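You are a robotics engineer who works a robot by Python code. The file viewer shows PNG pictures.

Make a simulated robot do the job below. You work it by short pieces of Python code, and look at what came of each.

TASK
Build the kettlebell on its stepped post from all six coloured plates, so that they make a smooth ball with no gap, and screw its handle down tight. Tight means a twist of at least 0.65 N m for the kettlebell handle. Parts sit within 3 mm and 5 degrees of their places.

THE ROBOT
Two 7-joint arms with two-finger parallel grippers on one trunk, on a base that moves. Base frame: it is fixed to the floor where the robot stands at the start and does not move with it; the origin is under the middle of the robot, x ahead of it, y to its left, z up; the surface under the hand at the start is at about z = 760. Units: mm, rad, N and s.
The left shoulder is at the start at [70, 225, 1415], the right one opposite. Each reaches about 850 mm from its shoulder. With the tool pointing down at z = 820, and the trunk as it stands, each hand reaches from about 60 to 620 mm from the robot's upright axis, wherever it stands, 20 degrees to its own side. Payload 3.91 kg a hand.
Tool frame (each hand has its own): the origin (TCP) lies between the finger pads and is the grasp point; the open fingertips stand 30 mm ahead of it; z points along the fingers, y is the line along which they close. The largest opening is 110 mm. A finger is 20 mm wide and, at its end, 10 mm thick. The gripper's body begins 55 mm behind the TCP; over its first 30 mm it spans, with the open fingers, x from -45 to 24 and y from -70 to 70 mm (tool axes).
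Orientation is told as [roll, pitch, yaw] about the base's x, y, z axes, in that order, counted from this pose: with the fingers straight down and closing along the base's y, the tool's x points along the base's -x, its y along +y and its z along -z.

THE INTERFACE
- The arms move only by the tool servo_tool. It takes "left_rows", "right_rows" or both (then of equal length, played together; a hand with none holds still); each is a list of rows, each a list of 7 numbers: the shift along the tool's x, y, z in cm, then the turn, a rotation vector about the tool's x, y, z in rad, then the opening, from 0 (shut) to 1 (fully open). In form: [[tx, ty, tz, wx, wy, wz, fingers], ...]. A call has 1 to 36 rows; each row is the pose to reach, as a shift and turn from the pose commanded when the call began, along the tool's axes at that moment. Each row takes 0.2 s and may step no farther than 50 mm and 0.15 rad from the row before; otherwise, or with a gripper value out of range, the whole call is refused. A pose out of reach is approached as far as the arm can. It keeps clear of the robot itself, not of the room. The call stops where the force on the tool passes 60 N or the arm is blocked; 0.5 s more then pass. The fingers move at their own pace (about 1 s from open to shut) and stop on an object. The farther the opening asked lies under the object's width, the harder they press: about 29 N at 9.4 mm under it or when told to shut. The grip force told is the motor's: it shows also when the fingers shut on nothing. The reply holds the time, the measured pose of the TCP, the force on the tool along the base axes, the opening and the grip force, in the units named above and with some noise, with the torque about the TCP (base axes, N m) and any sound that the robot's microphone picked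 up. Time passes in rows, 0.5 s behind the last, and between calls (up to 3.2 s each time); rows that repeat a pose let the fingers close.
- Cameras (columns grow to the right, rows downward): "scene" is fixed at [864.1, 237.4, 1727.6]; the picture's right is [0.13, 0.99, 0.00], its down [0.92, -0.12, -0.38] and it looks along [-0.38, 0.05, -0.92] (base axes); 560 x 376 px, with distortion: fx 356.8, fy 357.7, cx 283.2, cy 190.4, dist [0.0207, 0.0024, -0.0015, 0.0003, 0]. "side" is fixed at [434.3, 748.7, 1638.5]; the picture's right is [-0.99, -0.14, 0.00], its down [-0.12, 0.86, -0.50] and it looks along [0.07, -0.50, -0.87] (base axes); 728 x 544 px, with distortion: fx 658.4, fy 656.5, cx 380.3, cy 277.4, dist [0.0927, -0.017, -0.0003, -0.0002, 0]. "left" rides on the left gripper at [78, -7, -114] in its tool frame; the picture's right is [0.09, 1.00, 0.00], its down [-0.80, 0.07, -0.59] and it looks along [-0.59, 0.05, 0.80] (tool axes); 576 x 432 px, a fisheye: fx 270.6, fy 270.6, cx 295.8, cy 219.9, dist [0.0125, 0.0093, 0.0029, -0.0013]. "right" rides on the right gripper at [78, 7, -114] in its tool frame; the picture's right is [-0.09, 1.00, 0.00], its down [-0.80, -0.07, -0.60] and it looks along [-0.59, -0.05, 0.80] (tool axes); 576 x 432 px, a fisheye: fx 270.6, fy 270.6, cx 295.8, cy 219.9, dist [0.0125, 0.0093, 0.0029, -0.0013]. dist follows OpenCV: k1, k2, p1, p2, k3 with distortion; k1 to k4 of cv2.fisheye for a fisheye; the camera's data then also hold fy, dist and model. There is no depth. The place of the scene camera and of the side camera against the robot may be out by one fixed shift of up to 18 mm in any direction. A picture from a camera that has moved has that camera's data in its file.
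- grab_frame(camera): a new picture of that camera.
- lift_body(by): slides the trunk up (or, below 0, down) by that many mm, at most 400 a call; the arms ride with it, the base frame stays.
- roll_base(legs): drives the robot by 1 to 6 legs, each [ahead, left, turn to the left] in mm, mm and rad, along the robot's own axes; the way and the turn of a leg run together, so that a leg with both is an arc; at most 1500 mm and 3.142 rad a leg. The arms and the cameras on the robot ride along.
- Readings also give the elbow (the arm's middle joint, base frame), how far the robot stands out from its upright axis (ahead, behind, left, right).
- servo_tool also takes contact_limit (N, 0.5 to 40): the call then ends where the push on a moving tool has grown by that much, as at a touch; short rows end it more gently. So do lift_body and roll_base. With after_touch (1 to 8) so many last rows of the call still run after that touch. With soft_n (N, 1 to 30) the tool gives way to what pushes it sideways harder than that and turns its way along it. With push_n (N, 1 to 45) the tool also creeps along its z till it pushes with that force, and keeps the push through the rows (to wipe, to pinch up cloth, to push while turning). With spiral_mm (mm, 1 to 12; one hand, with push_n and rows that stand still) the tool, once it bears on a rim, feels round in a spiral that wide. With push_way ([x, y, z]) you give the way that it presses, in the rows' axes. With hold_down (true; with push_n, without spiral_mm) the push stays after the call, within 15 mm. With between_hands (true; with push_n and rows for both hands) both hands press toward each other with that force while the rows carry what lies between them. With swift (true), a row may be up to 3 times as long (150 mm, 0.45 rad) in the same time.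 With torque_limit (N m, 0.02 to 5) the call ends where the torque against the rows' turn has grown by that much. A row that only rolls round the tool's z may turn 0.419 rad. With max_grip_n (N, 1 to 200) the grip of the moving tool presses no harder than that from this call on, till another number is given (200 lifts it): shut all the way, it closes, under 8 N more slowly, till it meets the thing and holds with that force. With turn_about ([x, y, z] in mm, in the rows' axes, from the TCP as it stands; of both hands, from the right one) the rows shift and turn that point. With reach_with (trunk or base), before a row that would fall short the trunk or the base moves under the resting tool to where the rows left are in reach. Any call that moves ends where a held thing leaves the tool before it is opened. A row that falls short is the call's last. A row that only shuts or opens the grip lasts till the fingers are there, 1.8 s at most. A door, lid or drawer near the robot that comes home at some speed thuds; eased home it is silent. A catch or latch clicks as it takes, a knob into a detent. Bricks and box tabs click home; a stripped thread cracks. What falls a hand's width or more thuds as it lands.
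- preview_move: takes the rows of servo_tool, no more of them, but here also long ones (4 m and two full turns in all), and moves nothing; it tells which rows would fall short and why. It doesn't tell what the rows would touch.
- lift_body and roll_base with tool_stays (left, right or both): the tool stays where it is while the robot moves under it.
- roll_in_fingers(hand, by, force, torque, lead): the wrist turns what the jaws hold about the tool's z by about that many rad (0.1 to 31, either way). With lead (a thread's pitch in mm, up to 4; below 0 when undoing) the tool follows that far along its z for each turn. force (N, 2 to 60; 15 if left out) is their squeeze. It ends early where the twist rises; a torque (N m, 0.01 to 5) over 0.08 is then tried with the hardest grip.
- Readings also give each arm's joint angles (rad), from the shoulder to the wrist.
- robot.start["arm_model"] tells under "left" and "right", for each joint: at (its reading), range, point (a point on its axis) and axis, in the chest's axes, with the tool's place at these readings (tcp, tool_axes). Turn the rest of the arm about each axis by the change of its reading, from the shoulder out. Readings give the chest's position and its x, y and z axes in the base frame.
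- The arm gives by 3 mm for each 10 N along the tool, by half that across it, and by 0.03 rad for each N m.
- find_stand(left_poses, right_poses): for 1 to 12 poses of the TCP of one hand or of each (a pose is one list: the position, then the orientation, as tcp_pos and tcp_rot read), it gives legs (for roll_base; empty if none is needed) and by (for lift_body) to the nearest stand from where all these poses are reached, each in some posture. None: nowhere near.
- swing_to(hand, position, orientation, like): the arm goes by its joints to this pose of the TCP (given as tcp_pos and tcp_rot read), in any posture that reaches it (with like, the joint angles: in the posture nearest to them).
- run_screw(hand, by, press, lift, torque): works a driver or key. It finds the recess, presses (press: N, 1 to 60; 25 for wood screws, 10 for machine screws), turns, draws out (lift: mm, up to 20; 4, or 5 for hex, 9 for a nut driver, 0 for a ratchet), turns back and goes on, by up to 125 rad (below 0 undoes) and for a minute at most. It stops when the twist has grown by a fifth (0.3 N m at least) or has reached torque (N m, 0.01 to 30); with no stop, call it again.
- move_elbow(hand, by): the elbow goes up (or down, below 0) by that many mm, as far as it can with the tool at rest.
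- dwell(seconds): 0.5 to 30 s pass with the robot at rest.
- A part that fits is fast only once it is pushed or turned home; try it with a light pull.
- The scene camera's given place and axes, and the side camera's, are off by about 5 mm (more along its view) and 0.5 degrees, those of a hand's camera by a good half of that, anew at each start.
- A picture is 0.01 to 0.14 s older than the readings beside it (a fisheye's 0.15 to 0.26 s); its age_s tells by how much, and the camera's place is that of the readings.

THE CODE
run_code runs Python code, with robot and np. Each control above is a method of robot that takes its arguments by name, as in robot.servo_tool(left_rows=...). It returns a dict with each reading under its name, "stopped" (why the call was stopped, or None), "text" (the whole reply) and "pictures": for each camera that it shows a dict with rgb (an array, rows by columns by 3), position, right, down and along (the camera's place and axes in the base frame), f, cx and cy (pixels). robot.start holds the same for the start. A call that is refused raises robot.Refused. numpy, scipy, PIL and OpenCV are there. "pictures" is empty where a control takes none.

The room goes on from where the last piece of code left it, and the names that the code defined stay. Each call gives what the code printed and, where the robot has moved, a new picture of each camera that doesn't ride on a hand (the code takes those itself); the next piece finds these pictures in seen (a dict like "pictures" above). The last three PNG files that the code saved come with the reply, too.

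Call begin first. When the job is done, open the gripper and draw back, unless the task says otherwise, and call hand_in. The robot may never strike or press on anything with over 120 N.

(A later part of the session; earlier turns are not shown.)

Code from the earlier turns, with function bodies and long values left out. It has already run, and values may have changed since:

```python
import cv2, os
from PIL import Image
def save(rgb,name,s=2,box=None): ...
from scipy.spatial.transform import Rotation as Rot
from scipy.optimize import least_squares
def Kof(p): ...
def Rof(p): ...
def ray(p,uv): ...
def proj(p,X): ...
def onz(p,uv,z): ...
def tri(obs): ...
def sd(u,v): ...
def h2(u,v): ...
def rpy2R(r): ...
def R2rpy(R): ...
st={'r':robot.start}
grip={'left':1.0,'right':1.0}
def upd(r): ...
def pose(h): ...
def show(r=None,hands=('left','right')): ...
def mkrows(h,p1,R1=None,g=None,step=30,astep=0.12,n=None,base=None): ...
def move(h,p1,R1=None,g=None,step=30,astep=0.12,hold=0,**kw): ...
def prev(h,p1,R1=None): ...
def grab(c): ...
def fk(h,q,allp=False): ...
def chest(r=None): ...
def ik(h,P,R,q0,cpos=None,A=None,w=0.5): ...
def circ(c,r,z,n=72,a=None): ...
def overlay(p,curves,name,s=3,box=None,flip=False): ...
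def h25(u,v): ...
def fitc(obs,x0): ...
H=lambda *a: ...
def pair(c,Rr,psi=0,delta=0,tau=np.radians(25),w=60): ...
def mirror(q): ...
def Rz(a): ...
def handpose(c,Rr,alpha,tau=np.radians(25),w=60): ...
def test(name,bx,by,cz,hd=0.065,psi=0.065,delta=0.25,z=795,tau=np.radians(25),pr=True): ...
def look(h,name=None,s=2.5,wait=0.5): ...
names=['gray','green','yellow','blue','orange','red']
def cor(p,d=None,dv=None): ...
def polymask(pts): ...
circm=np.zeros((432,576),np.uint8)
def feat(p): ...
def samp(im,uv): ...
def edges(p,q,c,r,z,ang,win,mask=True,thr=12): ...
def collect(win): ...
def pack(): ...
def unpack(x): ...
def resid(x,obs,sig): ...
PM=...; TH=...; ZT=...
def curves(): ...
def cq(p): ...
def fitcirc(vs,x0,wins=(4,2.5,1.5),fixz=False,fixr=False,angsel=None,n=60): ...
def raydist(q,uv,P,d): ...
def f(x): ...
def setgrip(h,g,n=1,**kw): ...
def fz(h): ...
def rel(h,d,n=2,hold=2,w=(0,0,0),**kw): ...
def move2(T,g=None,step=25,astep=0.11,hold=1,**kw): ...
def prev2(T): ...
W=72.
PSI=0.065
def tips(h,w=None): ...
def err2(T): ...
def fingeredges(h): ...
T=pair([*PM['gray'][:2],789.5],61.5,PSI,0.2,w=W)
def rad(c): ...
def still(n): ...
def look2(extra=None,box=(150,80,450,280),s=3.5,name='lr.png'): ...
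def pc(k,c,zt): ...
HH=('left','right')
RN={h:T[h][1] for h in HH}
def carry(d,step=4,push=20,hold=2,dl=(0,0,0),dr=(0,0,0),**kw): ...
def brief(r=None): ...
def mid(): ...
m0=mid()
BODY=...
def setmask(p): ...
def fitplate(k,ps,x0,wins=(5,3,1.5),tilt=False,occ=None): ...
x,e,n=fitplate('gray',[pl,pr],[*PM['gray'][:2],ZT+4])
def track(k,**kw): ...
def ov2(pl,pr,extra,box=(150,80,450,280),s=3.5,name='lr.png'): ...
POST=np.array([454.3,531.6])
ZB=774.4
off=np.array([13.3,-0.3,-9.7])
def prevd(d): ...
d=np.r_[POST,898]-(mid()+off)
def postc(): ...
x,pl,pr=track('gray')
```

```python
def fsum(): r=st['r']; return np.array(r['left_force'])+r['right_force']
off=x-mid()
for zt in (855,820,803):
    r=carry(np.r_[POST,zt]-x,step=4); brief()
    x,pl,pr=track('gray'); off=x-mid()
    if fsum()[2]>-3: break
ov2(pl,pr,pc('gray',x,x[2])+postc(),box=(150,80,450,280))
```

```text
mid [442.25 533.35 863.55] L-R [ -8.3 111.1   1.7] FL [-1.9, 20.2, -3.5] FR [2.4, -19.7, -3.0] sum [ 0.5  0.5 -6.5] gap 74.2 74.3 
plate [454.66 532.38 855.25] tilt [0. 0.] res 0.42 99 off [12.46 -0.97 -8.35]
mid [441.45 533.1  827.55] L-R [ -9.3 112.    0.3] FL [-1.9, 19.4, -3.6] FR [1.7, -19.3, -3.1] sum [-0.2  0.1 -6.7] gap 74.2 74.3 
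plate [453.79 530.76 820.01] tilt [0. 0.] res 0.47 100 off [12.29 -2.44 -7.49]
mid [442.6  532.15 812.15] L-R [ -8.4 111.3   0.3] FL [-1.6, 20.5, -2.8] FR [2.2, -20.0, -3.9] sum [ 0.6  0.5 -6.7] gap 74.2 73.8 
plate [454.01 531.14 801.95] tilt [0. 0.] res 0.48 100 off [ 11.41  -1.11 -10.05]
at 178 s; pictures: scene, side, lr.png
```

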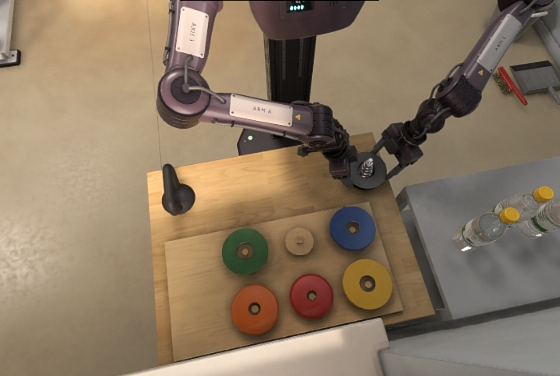

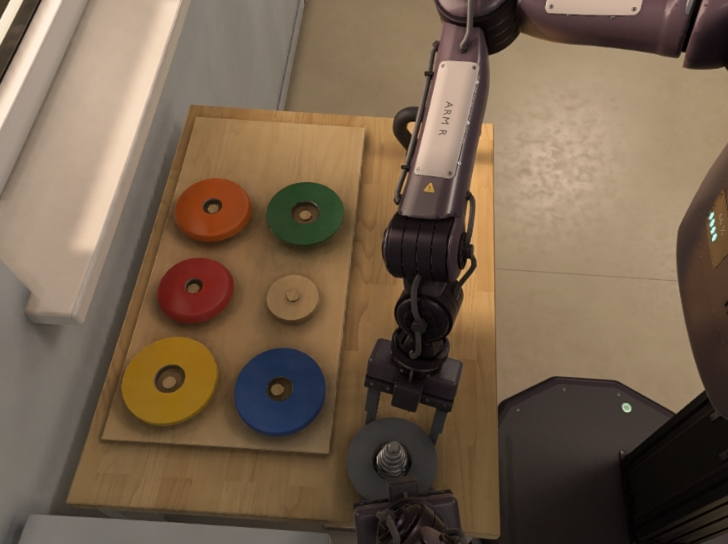

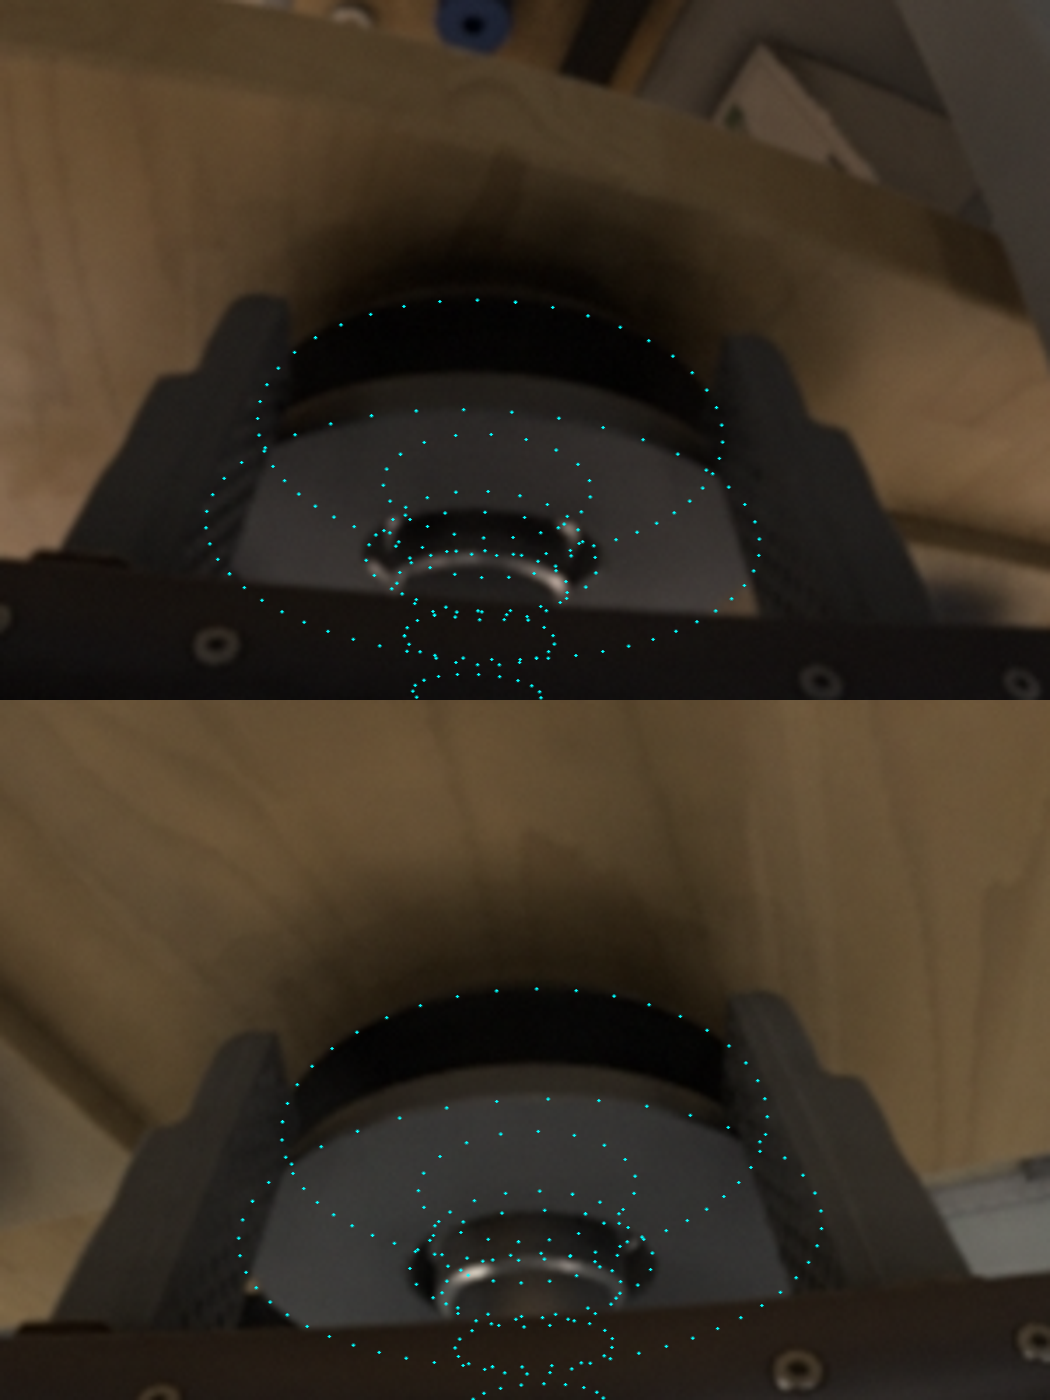

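```python
def lower(nmax,dz=2.5,push=20,stopf=0):
    for i in range(nmax):
        r=carry([0,0,-dz],step=1.3,hold=3,push=push); brief()
        if fsum()[2]>stopf or r['stopped']: break
lower(9)
rad(POST)
x,pl,pr=track('gray'); ov2(pl,pr,pc('gray',x,x[2]),box=(150,80,450,280))
```

```text
mid [441.7  533.15 808.65] L-R [ -8.4 111.9   2.1] FL [-0.5, 19.7, -2.2] FR [0.5, -20.2, -4.4] sum [ 0.  -0.5 -6.6] gap 74.2 73.8 
mid [441.55 533.3  806.55] L-R [ -8.5 110.6   1.5] FL [-2.2, 20.0, -2.1] FR [1.8, -20.6, -2.8] sum [-0.4 -0.6 -4.9] gap 74.2 74.3 
mid [441.3  532.4  804.35] L-R [ -9.4 111.6  -0.3] FL [-0.7, 18.1, -2.0] FR [0.6, -21.2, 1.2] sum [-0.1 -3.1 -0.8] gap 73.8 74.3 
mid [442.3  532.75 803.05] L-R [ -8.6 109.9  -1.7] FL [-2.0, 18.6, -2.4] FR [1.1, -21.4, 3.4] sum [-0.9 -2.8  1. ] gap 73.6 74.2 
  tips left r [52.04 52.44] z [778.83 778.9 ]
  tips right r [50.39 49.05] z [780.82 780.14]
plate [454.39 535.35 795.69] tilt [0. 0.] res 0.18 95 off [12.09  2.55 -7.36]
at 184 s; pictures: scene, side, lr.png
```

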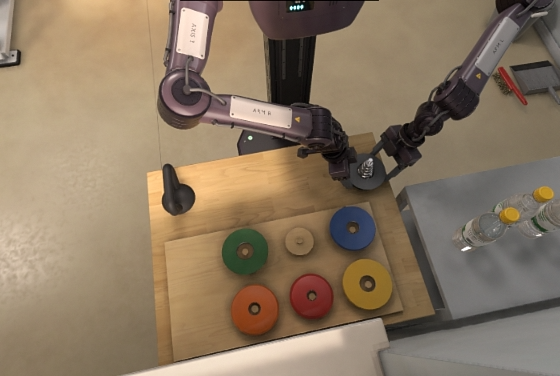

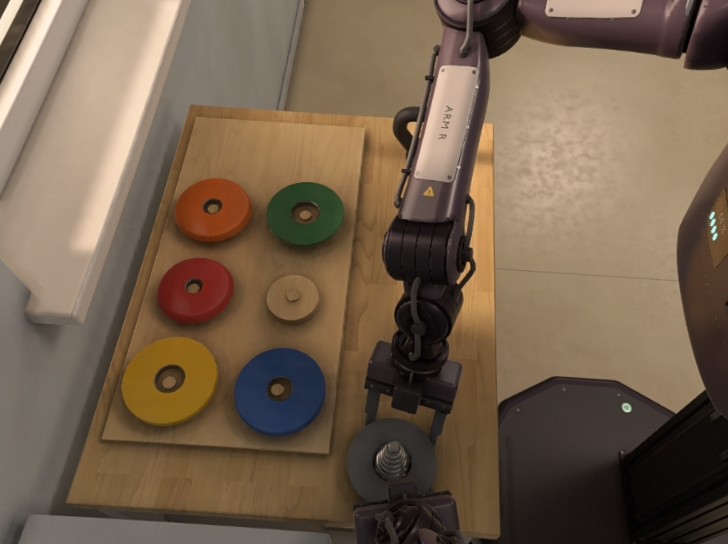

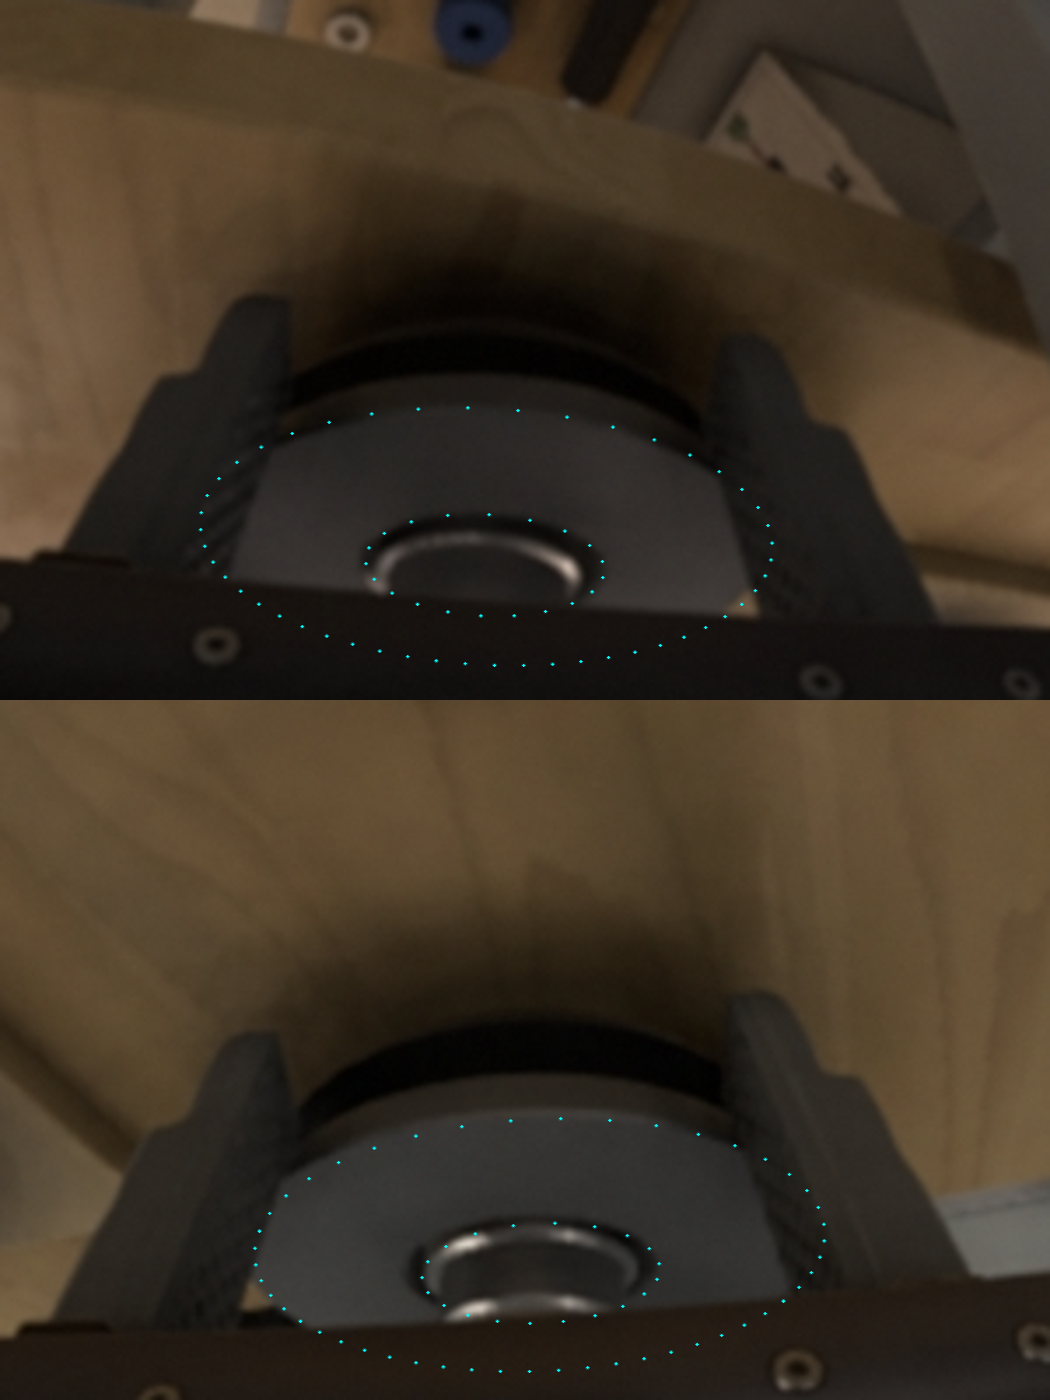

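```python
r=carry([0,-1.5,0],step=1,hold=3); brief()
def lower(nmax,dz=2.0,push=20,stopf=1,gain=0.25):
    for i in range(nmax):
        F=fsum(); dxy=np.where(np.abs(F[:2])>1.5,F[:2]*gain,0).clip(-1,1)
        r=carry([*dxy,-dz],step=1.3,hold=3,push=push); brief()
        if fsum()[2]>stopf or r['stopped']: break
lower(6)
rad(POST)
x,pl,pr=track('gray'); ov2(pl,pr,pc('gray',x,x[2]),box=(150,80,450,280))
```

```text
mid [442.4  531.6  800.85] L-R [ -7.6 110.6  -0.1] FL [-2.0, 18.2, -3.4] FR [1.9, -19.3, -2.5] sum [-0.1 -1.1 -5.9] gap 73.9 73.7 
mid [442.25 532.45 799.3 ] L-R [ -8.1 109.9   1.6] FL [-2.6, 19.3, -1.9] FR [2.1, -19.4, -2.6] sum [-0.5 -0.1 -4.5] gap 73.9 73.8 
mid [442.3  531.75 798.  ] L-R [ -7.8 108.5  -0.2] FL [-2.0, 19.4, -2.5] FR [1.3, -19.9, -0.5] sum [-0.7 -0.5 -3. ] gap 73.8 73.8 
mid [442.25 531.7  798.25] L-R [ -8.3 108.8  -0.9] FL [-1.9, 18.5, 2.8] FR [2.2, -20.4, 4.1] sum [ 0.3 -1.9  6.9] gap 73.6 73.8 
  tips left r [51.18 51.01] z [774.53 774.53]
  tips right r [50.34 49.44] z [775.35 775.29]
plate [456.69 528.15 789.02] tilt [-0. -0.] res 0.26 67 off [14.44 -3.6  -9.13]
at 189 s; pictures: scene, side, lr.png
```

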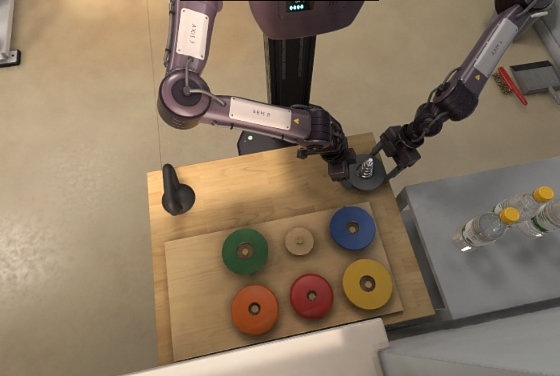

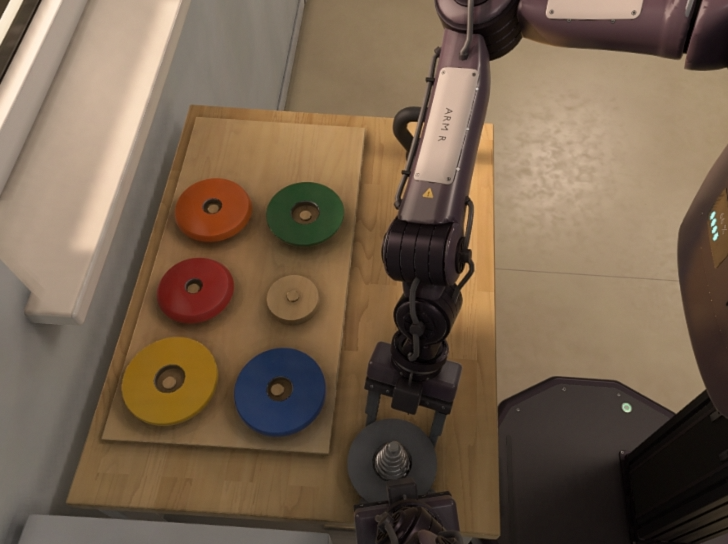

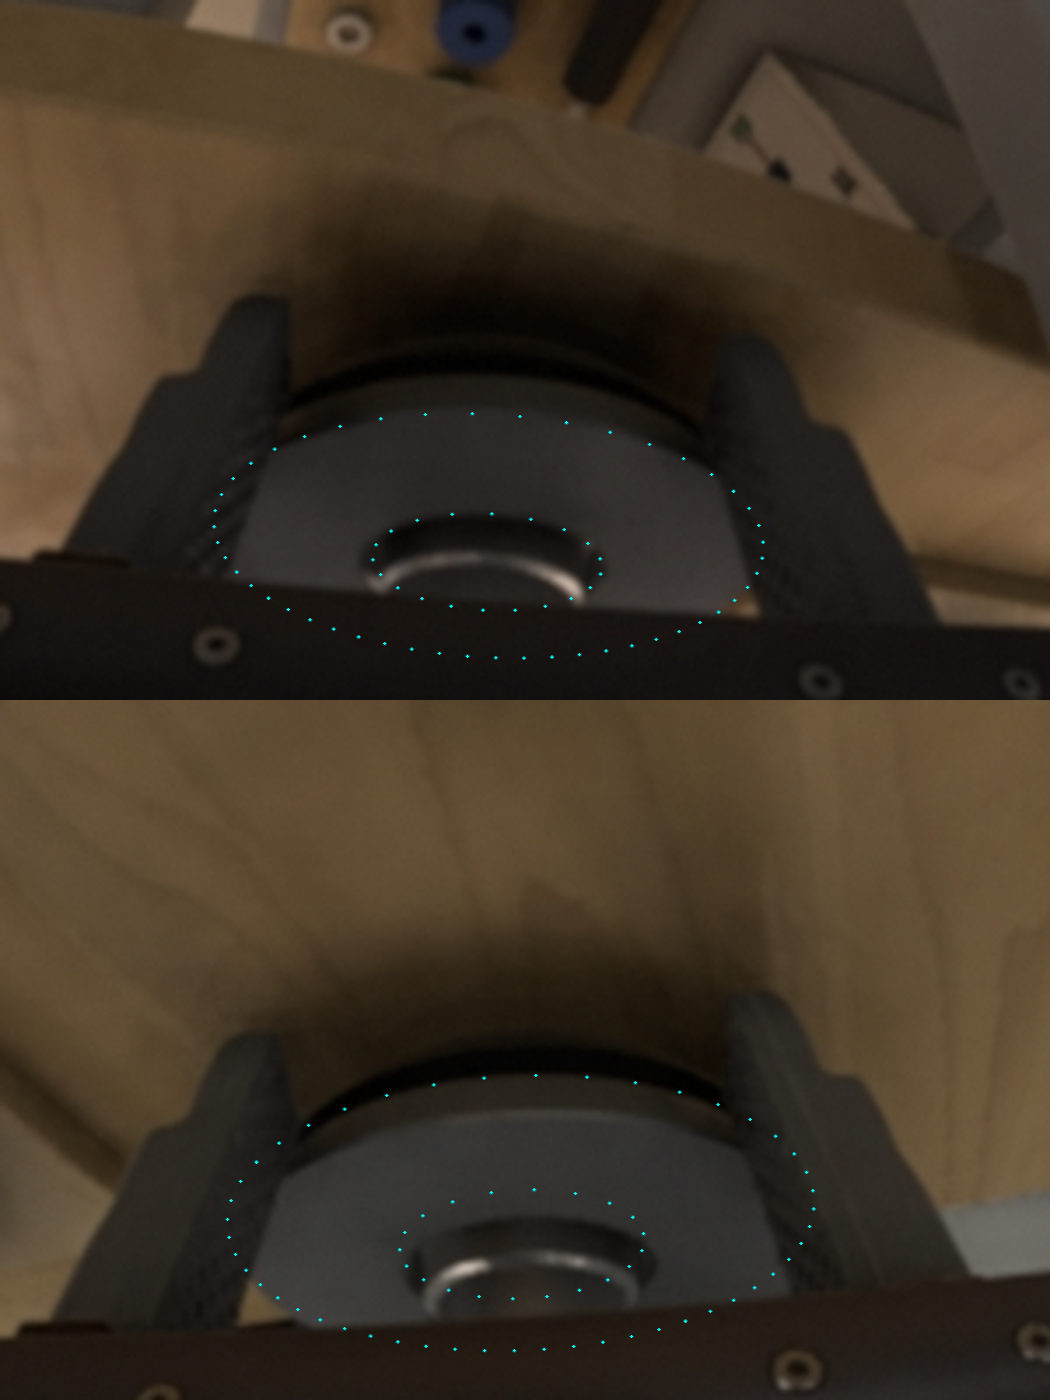

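```python
r=carry([0,0,1.5],step=1,hold=2); brief()
r=carry([0,0,0],hold=6,push=6); brief()
U=np.array([-np.sin(PSI),np.cos(PSI),0])
def apart(d,n=8,up=0,hold=2):
    a={}
    for h,s in (('left',1),('right',-1)):
        t=RN[h].T@(s*d*U+[0,0,up])/10; rows=[[*map(float,t*i/n),0,0,0,grip[h]] for i in range(1,n+1)]; a[h+'_rows']=rows+[rows[-1]]*hold
    return upd(robot.servo_tool(**a))
r=apart(6,n=12); brief()
r=apart(14,n=6); brief()
r=apart(10,n=5,up=25); brief()
pl=look('left'); pr=look('right',wait=0); x,e,n=fitplate('gray',[pl,pr],[*POST,786.5]); print(x,e,n)
ov2(pl,pr,pc('gray',x,x[2]),box=(150,80,450,280))
```

```text
mid [442.25 531.75 798.3 ] L-R [ -8.1 108.7  -1. ] FL [-2.5, 20.3, -2.1] FR [1.6, -20.2, 0.9] sum [-0.9  0.1 -1.2] gap 73.6 73.8 
mid [442.05 530.8  797.45] L-R [ -8.9 111.2   0.3] FL [0.8, 5.5, -2.5] FR [1.0, -6.1, -2.4] sum [ 1.8 -0.6 -4.9] gap 72.7 72.9 
mid [441.3  531.8  798.85] L-R [ -9.4 119.2   0.3] FL [0.4, 1.7, -1.4] FR [-0.3, -2.7, -3.8] sum [ 0.1 -1.  -5.2] gap 72.1 72.4 
mid [442.25 528.55 799.45] L-R [-10.5 147.5   1.5] FL [0.7, 0.0, 0.6] FR [-0.4, -0.3, 0.0] sum [ 0.3 -0.3  0.6] gap 72.0 72.2 
mid [441.05 530.6  823.9 ] L-R [-11.3 165.   -1. ] FL [0.0, 0.1, 0.6] FR [-0.1, 0.0, 0.1] sum [-0.1  0.1  0.7] gap 72.0 72.2 
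[454.23 530.42 786.21  -0.    -0.  ] 0.6958415477249316 142
at 199 s; pictures: scene, side, lr.png
```

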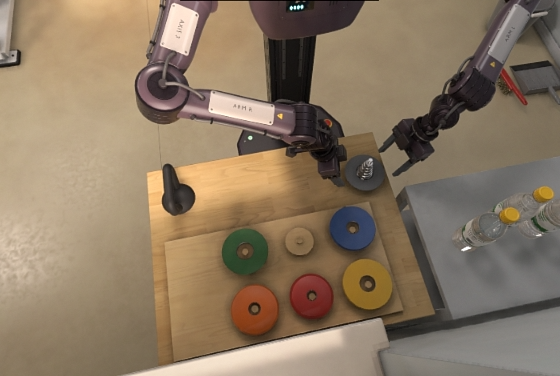

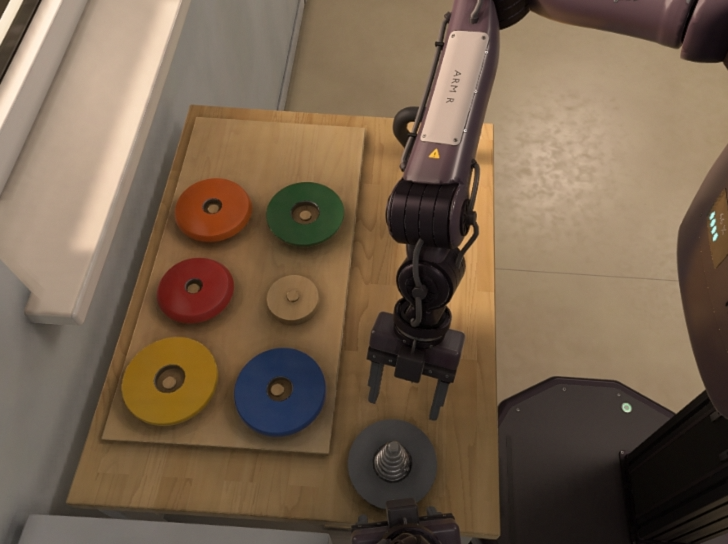

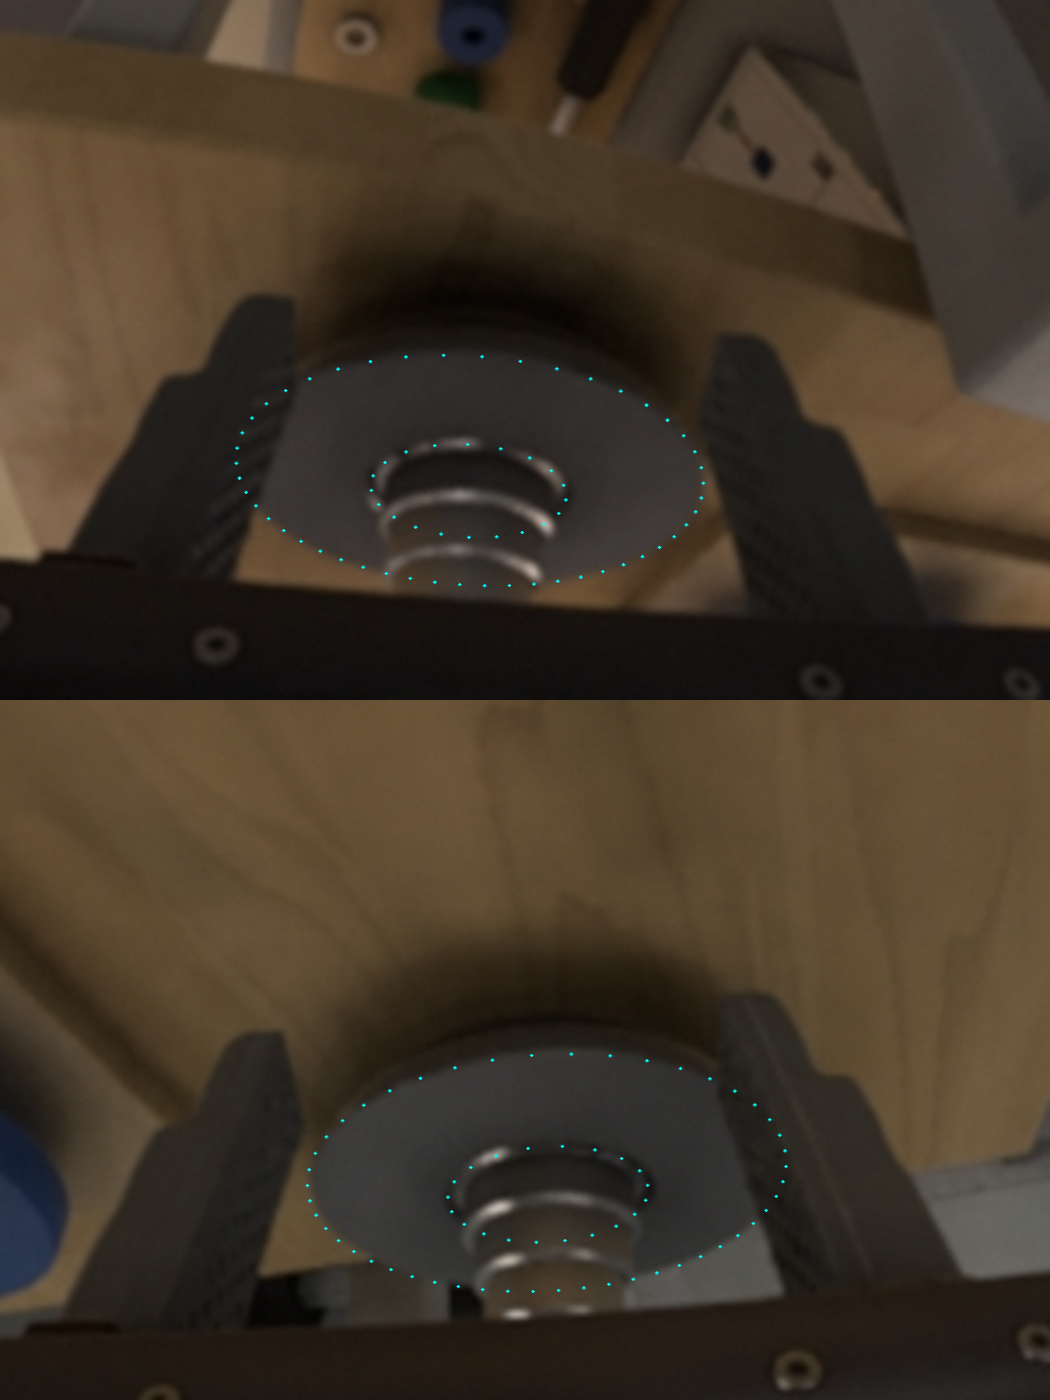

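```python
T=pair([*POST,900],66,PSI,0.2,w=W); r=move2(T,step=15); brief()
r=upd(robot.roll_base(legs=[[0,-95,-0.012]])); print(r['stopped'],r['robot x, y, heading'],r['chest position'])
prev2(pair([*POST,900],56,PSI,0.2,w=W)); prev2(pair([*POST,785],56,PSI,0.2,w=W)); prev2(pair([*PM['green'][:2],860],56,PSI,0.2,w=W)); prev2(pair([*PM['green'][:2],785],56,PSI,0.2,w=W))
```

```text
mid [438.15 530.3  923.15] L-R [-10.5 150.8   0.5] FL [-0.9, 0.6, -0.6] FR [0.2, -0.4, 0.5] sum [-0.7  0.2 -0.1] gap 72.0 72.2 
None [47.7, 293.1, 0.065] [54.0, 294.4, 1214.2]
every row is in reach
every row is in reach
every row is in reach
every row is in reach
at 203 s; pictures: scene, side
```

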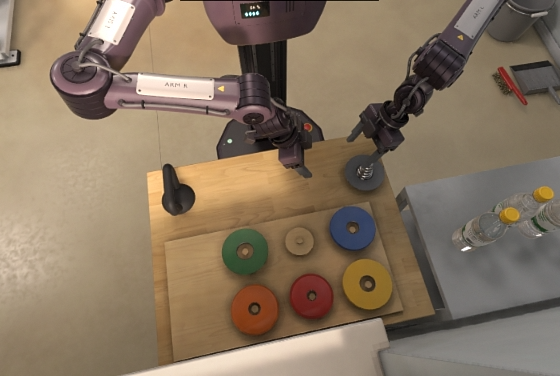

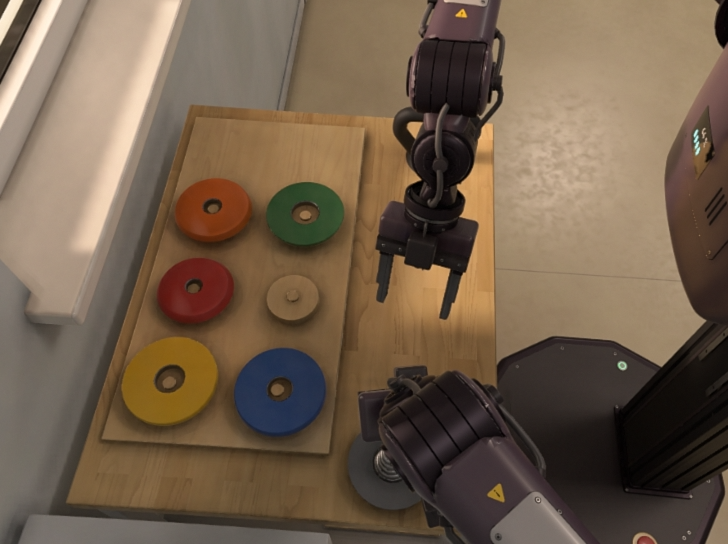

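```python
def hover(k,delta=0.2,psi=PSI,tau=np.radians(25)):
    global RN,GP
    GP=dict(psi=psi,delta=delta,tau=tau,w=W); Rm=max(PM[k][2:4])
    T=pair([*PM[k][:2],885],Rm+6,**GP); r=move2(T,step=22); brief()
    T=pair([*PM[k][:2],815],Rm+6,**GP); r=move2(T,step=12,hold=2); brief(); err2(T); show()
    RN={h:T[h][1] for h in HH}
    pl=look('left'); pr=look('right',wait=0); x,e,n=fitplate(k,[pl,pr],[*PM[k][:2],ZT]); print('plate',x,e,n)
    ov2(pl,pr,pc(k,PM[k],ZT))
def pick(k,h=3.5,push=20):
    global off,x
    Rm=max(PM[k][2:4]); T=pair([*PM[k][:2],ZT-11.5-h],Rm+4,**GP)
    r=move2(T,step=6,contact_limit=5); brief(); rad(PM[k])
    if r['stopped']: return
    r=move2(T,step=6); brief(); rad(PM[k])
    r=carry([0,0,0],hold=9,push=8); brief()
    r=carry([0,0,0],hold=6,push=push); brief(); rad(PM[k])
    off=np.r_[PM[k][:2],ZT]-mid()
    r=carry([0,0,7],step=2,push=push); brief()
    r=upd(robot.dwell(seconds=1.5)); brief()
    x,pl,pr=track(k); off=x-mid(); ov2(pl,pr,pc(k,x,x[2]))
hover('green')
```

```text
mid [626.75 166.6  908.7 ] L-R [ -7.5 154.4   0.2] FL [-0.2, -0.4, 0.7] FR [0.3, 0.3, 0.4] sum [ 0.1 -0.1  1.1] gap 72.0 72.2 
mid [626.65 166.6  838.15] L-R [-11.9 150.4  -0.5] FL [0.2, 0.6, 0.4] FR [0.7, 0.5, 0.2] sum [0.9 1.1 0.6] gap 72.0 72.2 
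  err left [0.96 1.53 0.06] [-2.25 -0.61  0.2 ]
  err right [-1.01 -0.61 -0.44] [-0.42  1.88 -3.36]
t 209.0 stopped None
  left [620.7, 241.8, 837.9] [0.0, -0.434, -1.306] F [0.2, 0.6, 0.4] T [0.03, 0.0, -0.01] gap 72.0 gf 0.1 q [1.234, 0.101, -1.464, 0.998, -1.061, -0.091, 0.979]
  right [632.6, 91.4, 838.4] [-0.002, -0.437, 1.44] F [0.7, 0.5, 0.2] T [0.01, 0.02, 0.0] gap 72.2 gf 0.0 q [1.497, 0.817, -1.922, 1.314, -0.86, 0.37, 0.777]
  | left joints allow a turn about the tool's z of: [4.887, -2.793]
  | right joints allow a turn about the tool's z of: [2.443, -4.014]
plate [640.82 166.73 801.54   0.     0.  ] 0.32218815361378106 131
at 210 s; pictures: scene, side, lr.png
```

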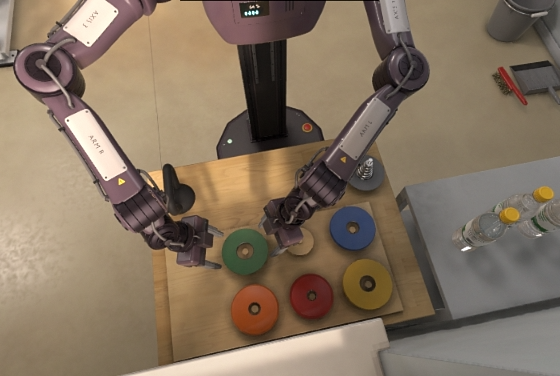

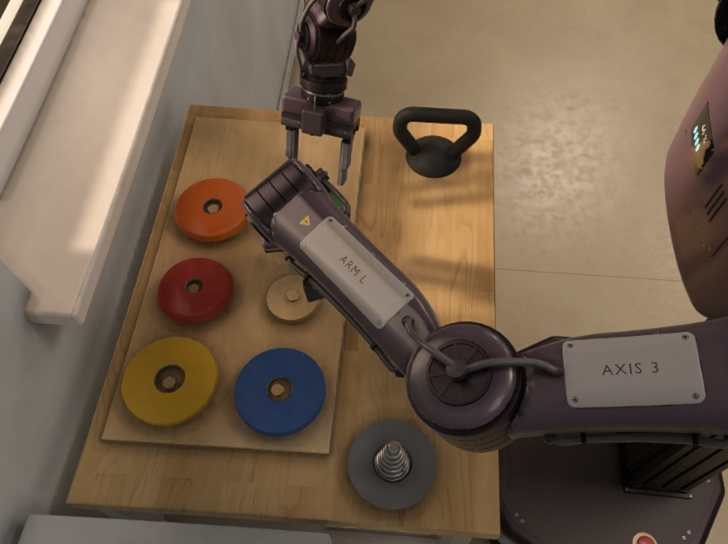

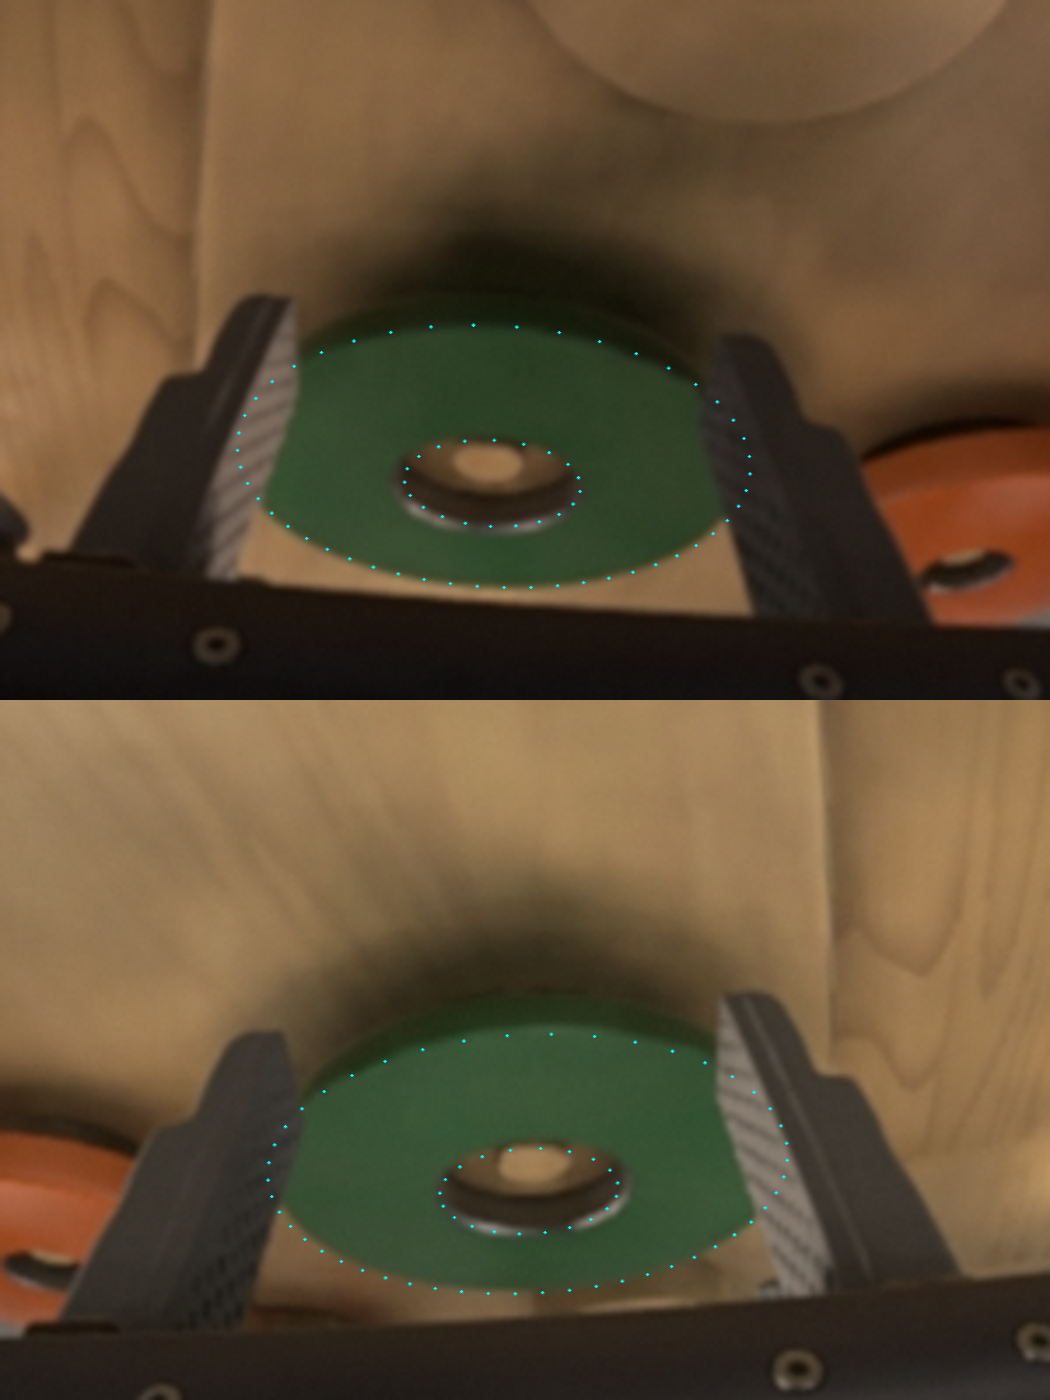

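```python
PM['green'][:2]=[641.5,167.4]
pick('green')
```

```text
mid [625.65 166.85 809.1 ] L-R [ -6.9 149.1   0. ] FL [0.4, -0.4, -0.3] FR [-0.6, 0.3, -0.5] sum [-0.2 -0.1 -0.8] gap 72.0 72.2 
  tips left r [65.14 65.77] z [786.39 786.  ]
  tips right r [63.88 66.63] z [786.02 786.28]
mid [626.9  167.6  810.05] L-R [-11.  147.8  -0.9] FL [0.5, -0.2, -0.4] FR [-0.3, -0.1, 0.5] sum [ 0.2 -0.3  0.1] gap 72.0 72.2 
  tips left r [65.61 65.74] z [786.71 786.77]
  tips right r [64.06 63.37] z [787.42 787.68]
mid [627.3 166.9 809.4] L-R [ -7.4 127.   -2.4] FL [-0.2, 8.2, -1.4] FR [0.5, -8.1, -1.1] sum [ 0.3  0.1 -2.5] gap 72.1 72.2 
mid [628.4  166.15 808.45] L-R [ -7.2 124.9  -1.5] FL [-3.8, 19.8, -0.2] FR [2.9, -19.3, -1.8] sum [-0.9  0.5 -2. ] gap 72.5 72.8 
  tips left r [54.79 56.43] z [784.1 784.5]
  tips right r [57.06 55.82] z [785.77 785.83]
mid [628.4  165.8  813.35] L-R [ -6.4 125.6  -1.7] FL [-3.4, 19.4, -4.1] FR [2.5, -19.8, -3.9] sum [-0.9 -0.4 -8. ] gap 72.5 73.1 
mid [628.4  165.8  813.25] L-R [ -6.4 125.6  -1.7] FL [-2.8, 19.8, -3.4] FR [3.4, -18.5, -4.8] sum [ 0.6  1.3 -8.2] gap 72.5 73.1 
plate [643.43 167.4  806.57] tilt [0. 0.] res 0.25 83 off [15.03  1.6  -6.68]
at 219 s; pictures: scene, side, lr.png
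```

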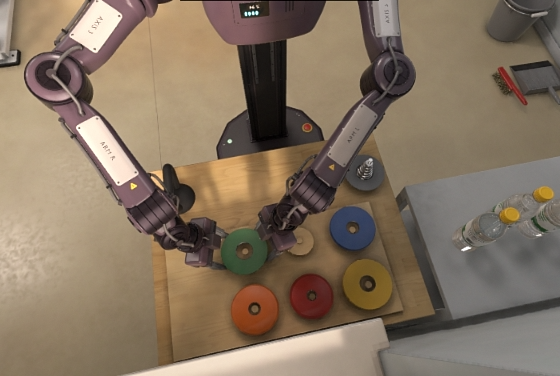

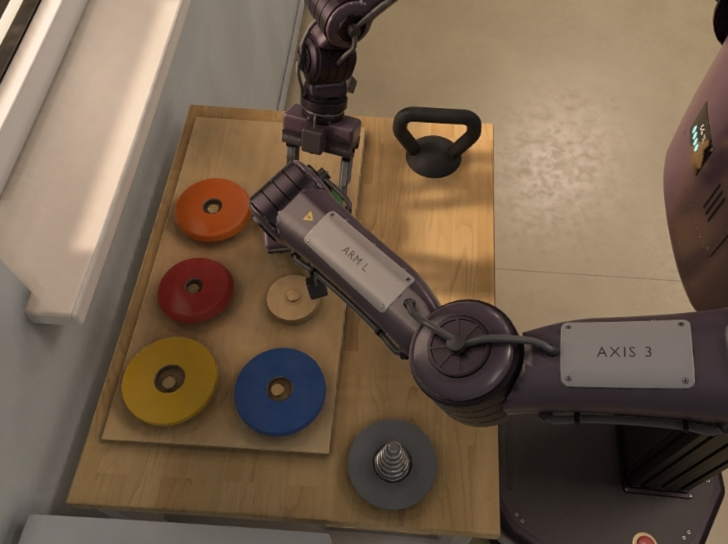

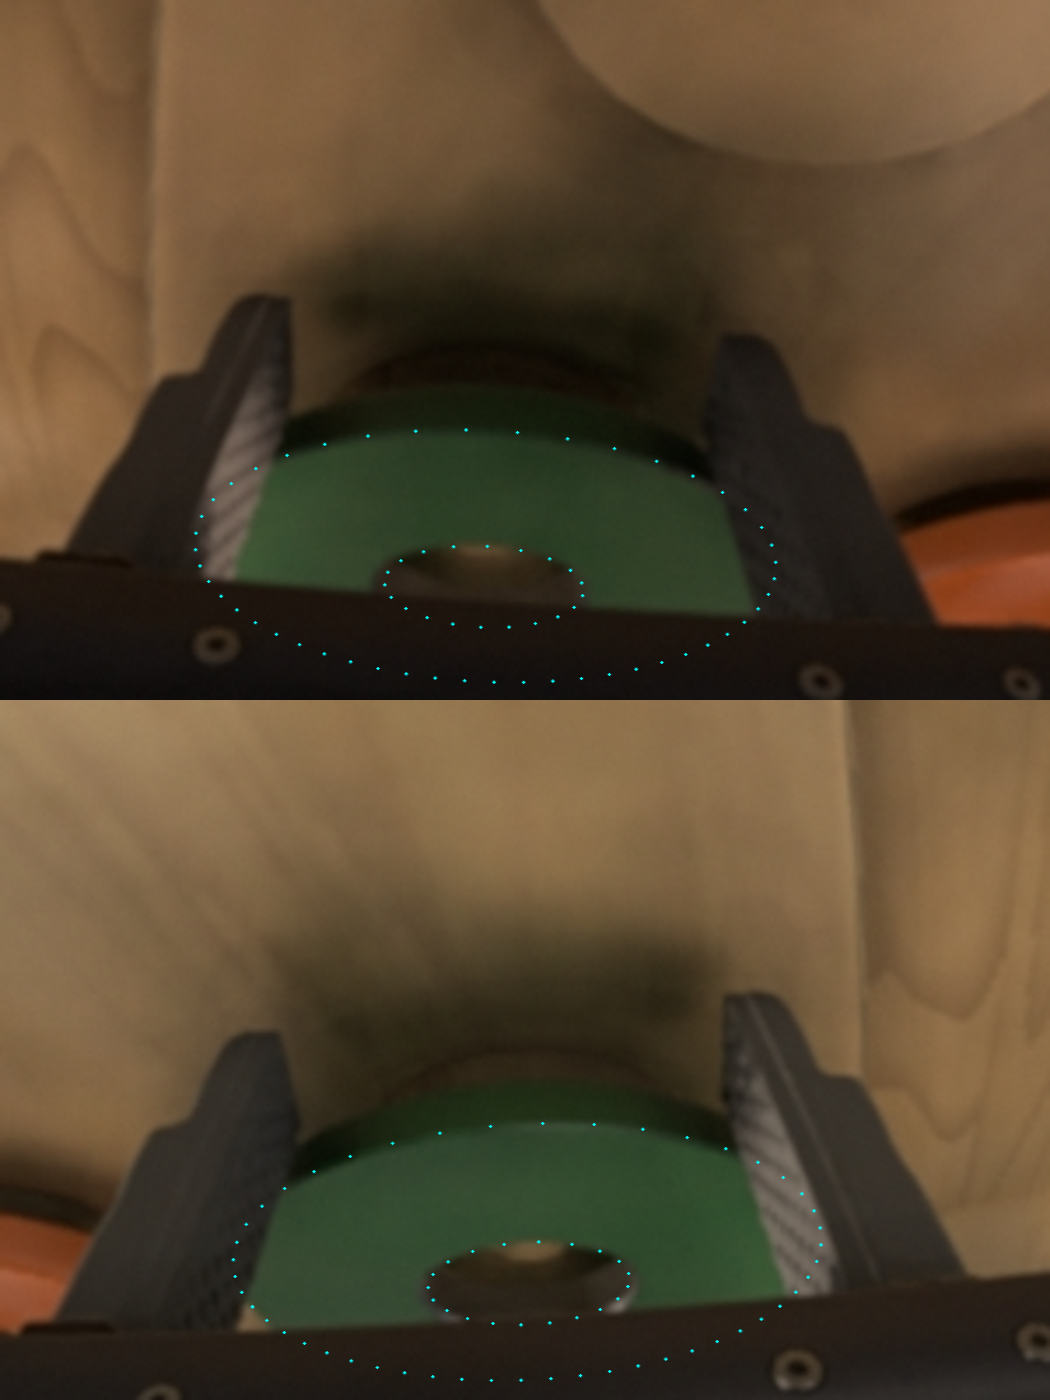

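```python
for k,v in zip(names,(24.8,22.3,19.7,17.2,14.6,12.1)): PM[k][4]=v
def ok(r):
    if r['stopped'] or 'out of reach' in r['text'] or fsum()[2]>-3.5 or abs(r['left_force'][1])<8: raise RuntimeError('check')
def goto(p,step=7,seg=110,push=20):
    d=np.array(p,float)-(mid()+off); n=int(np.ceil(np.linalg.norm(d)/seg))
    for i in range(n):
        d=(np.array(p,float)-(mid()+off))/(n-i)
        e=LR0-(pose('left')[0]-pose('right')[0]); e=e-U*(e@U); e=np.where(np.abs(e)>1.5,e,0).clip(-3,3)*0.3
        r=carry(d,step=step,dl=e,dr=-e,push=push); brief(); ok(r)
LR0=pose('left')[0]-pose('right')[0]
x,pl,pr=track('green'); off=x-mid()
goto([*x[:2],840],step=4)
goto([540,340,850])
goto([520,380,898],step=5)
goto([*POST,898])
x,pl,pr=track('green'); off=x-mid(); ov2(pl,pr,pc('green',x,x[2])+[circ(POST,57.5,786,48),circ(POST,6,863,10)],box=(150,50,450,270))
```

```text
plate [643.11 167.59 807.26] tilt [0. 0.] res 0.18 82 off [14.71  1.79 -5.99]
mid [628.25 165.45 845.75] L-R [ -7.9 123.3  -1.9] FL [-2.2, 19.6, -4.6] FR [3.2, -19.6, -3.6] sum [ 1.   0.  -8.2] gap 72.6 73.1 
mid [576.55 252.8  850.75] L-R [ -7.9 124.6  -0.3] FL [-2.4, 18.7, -3.6] FR [3.1, -18.7, -4.8] sum [ 0.7  0.  -8.4] gap 73.3 73.2 
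mid [524.6  338.85 855.65] L-R [ -9.  122.5   0.9] FL [-2.2, 20.0, -3.8] FR [2.4, -20.0, -3.4] sum [ 0.2  0.  -7.2] gap 73.3 73.2 
mid [505.3 378.3 905.9] L-R [ -6.6 122.6  -2.4] FL [-2.4, 18.0, -4.0] FR [2.1, -18.3, -3.7] sum [-0.3 -0.3 -7.7] gap 73.3 73.2 
mid [472.6 455.3 904.7] L-R [-10.  123.2  -2.2] FL [-2.8, 21.0, -4.6] FR [1.5, -19.7, -4.0] sum [-1.3  1.3 -8.6] gap 73.3 73.2 
mid [438.8  530.1  902.55] L-R [ -7.2 122.6  -1.9] FL [-2.7, 18.7, -4.5] FR [4.1, -19.3, -3.9] sum [ 1.4 -0.6 -8.4] gap 73.3 73.2 
plate [453.71 530.35 897.91] tilt [-0.  0.] res 0.20 81 off [14.96  0.25 -4.59]
at 240 s; pictures: scene, side, lr.png
```

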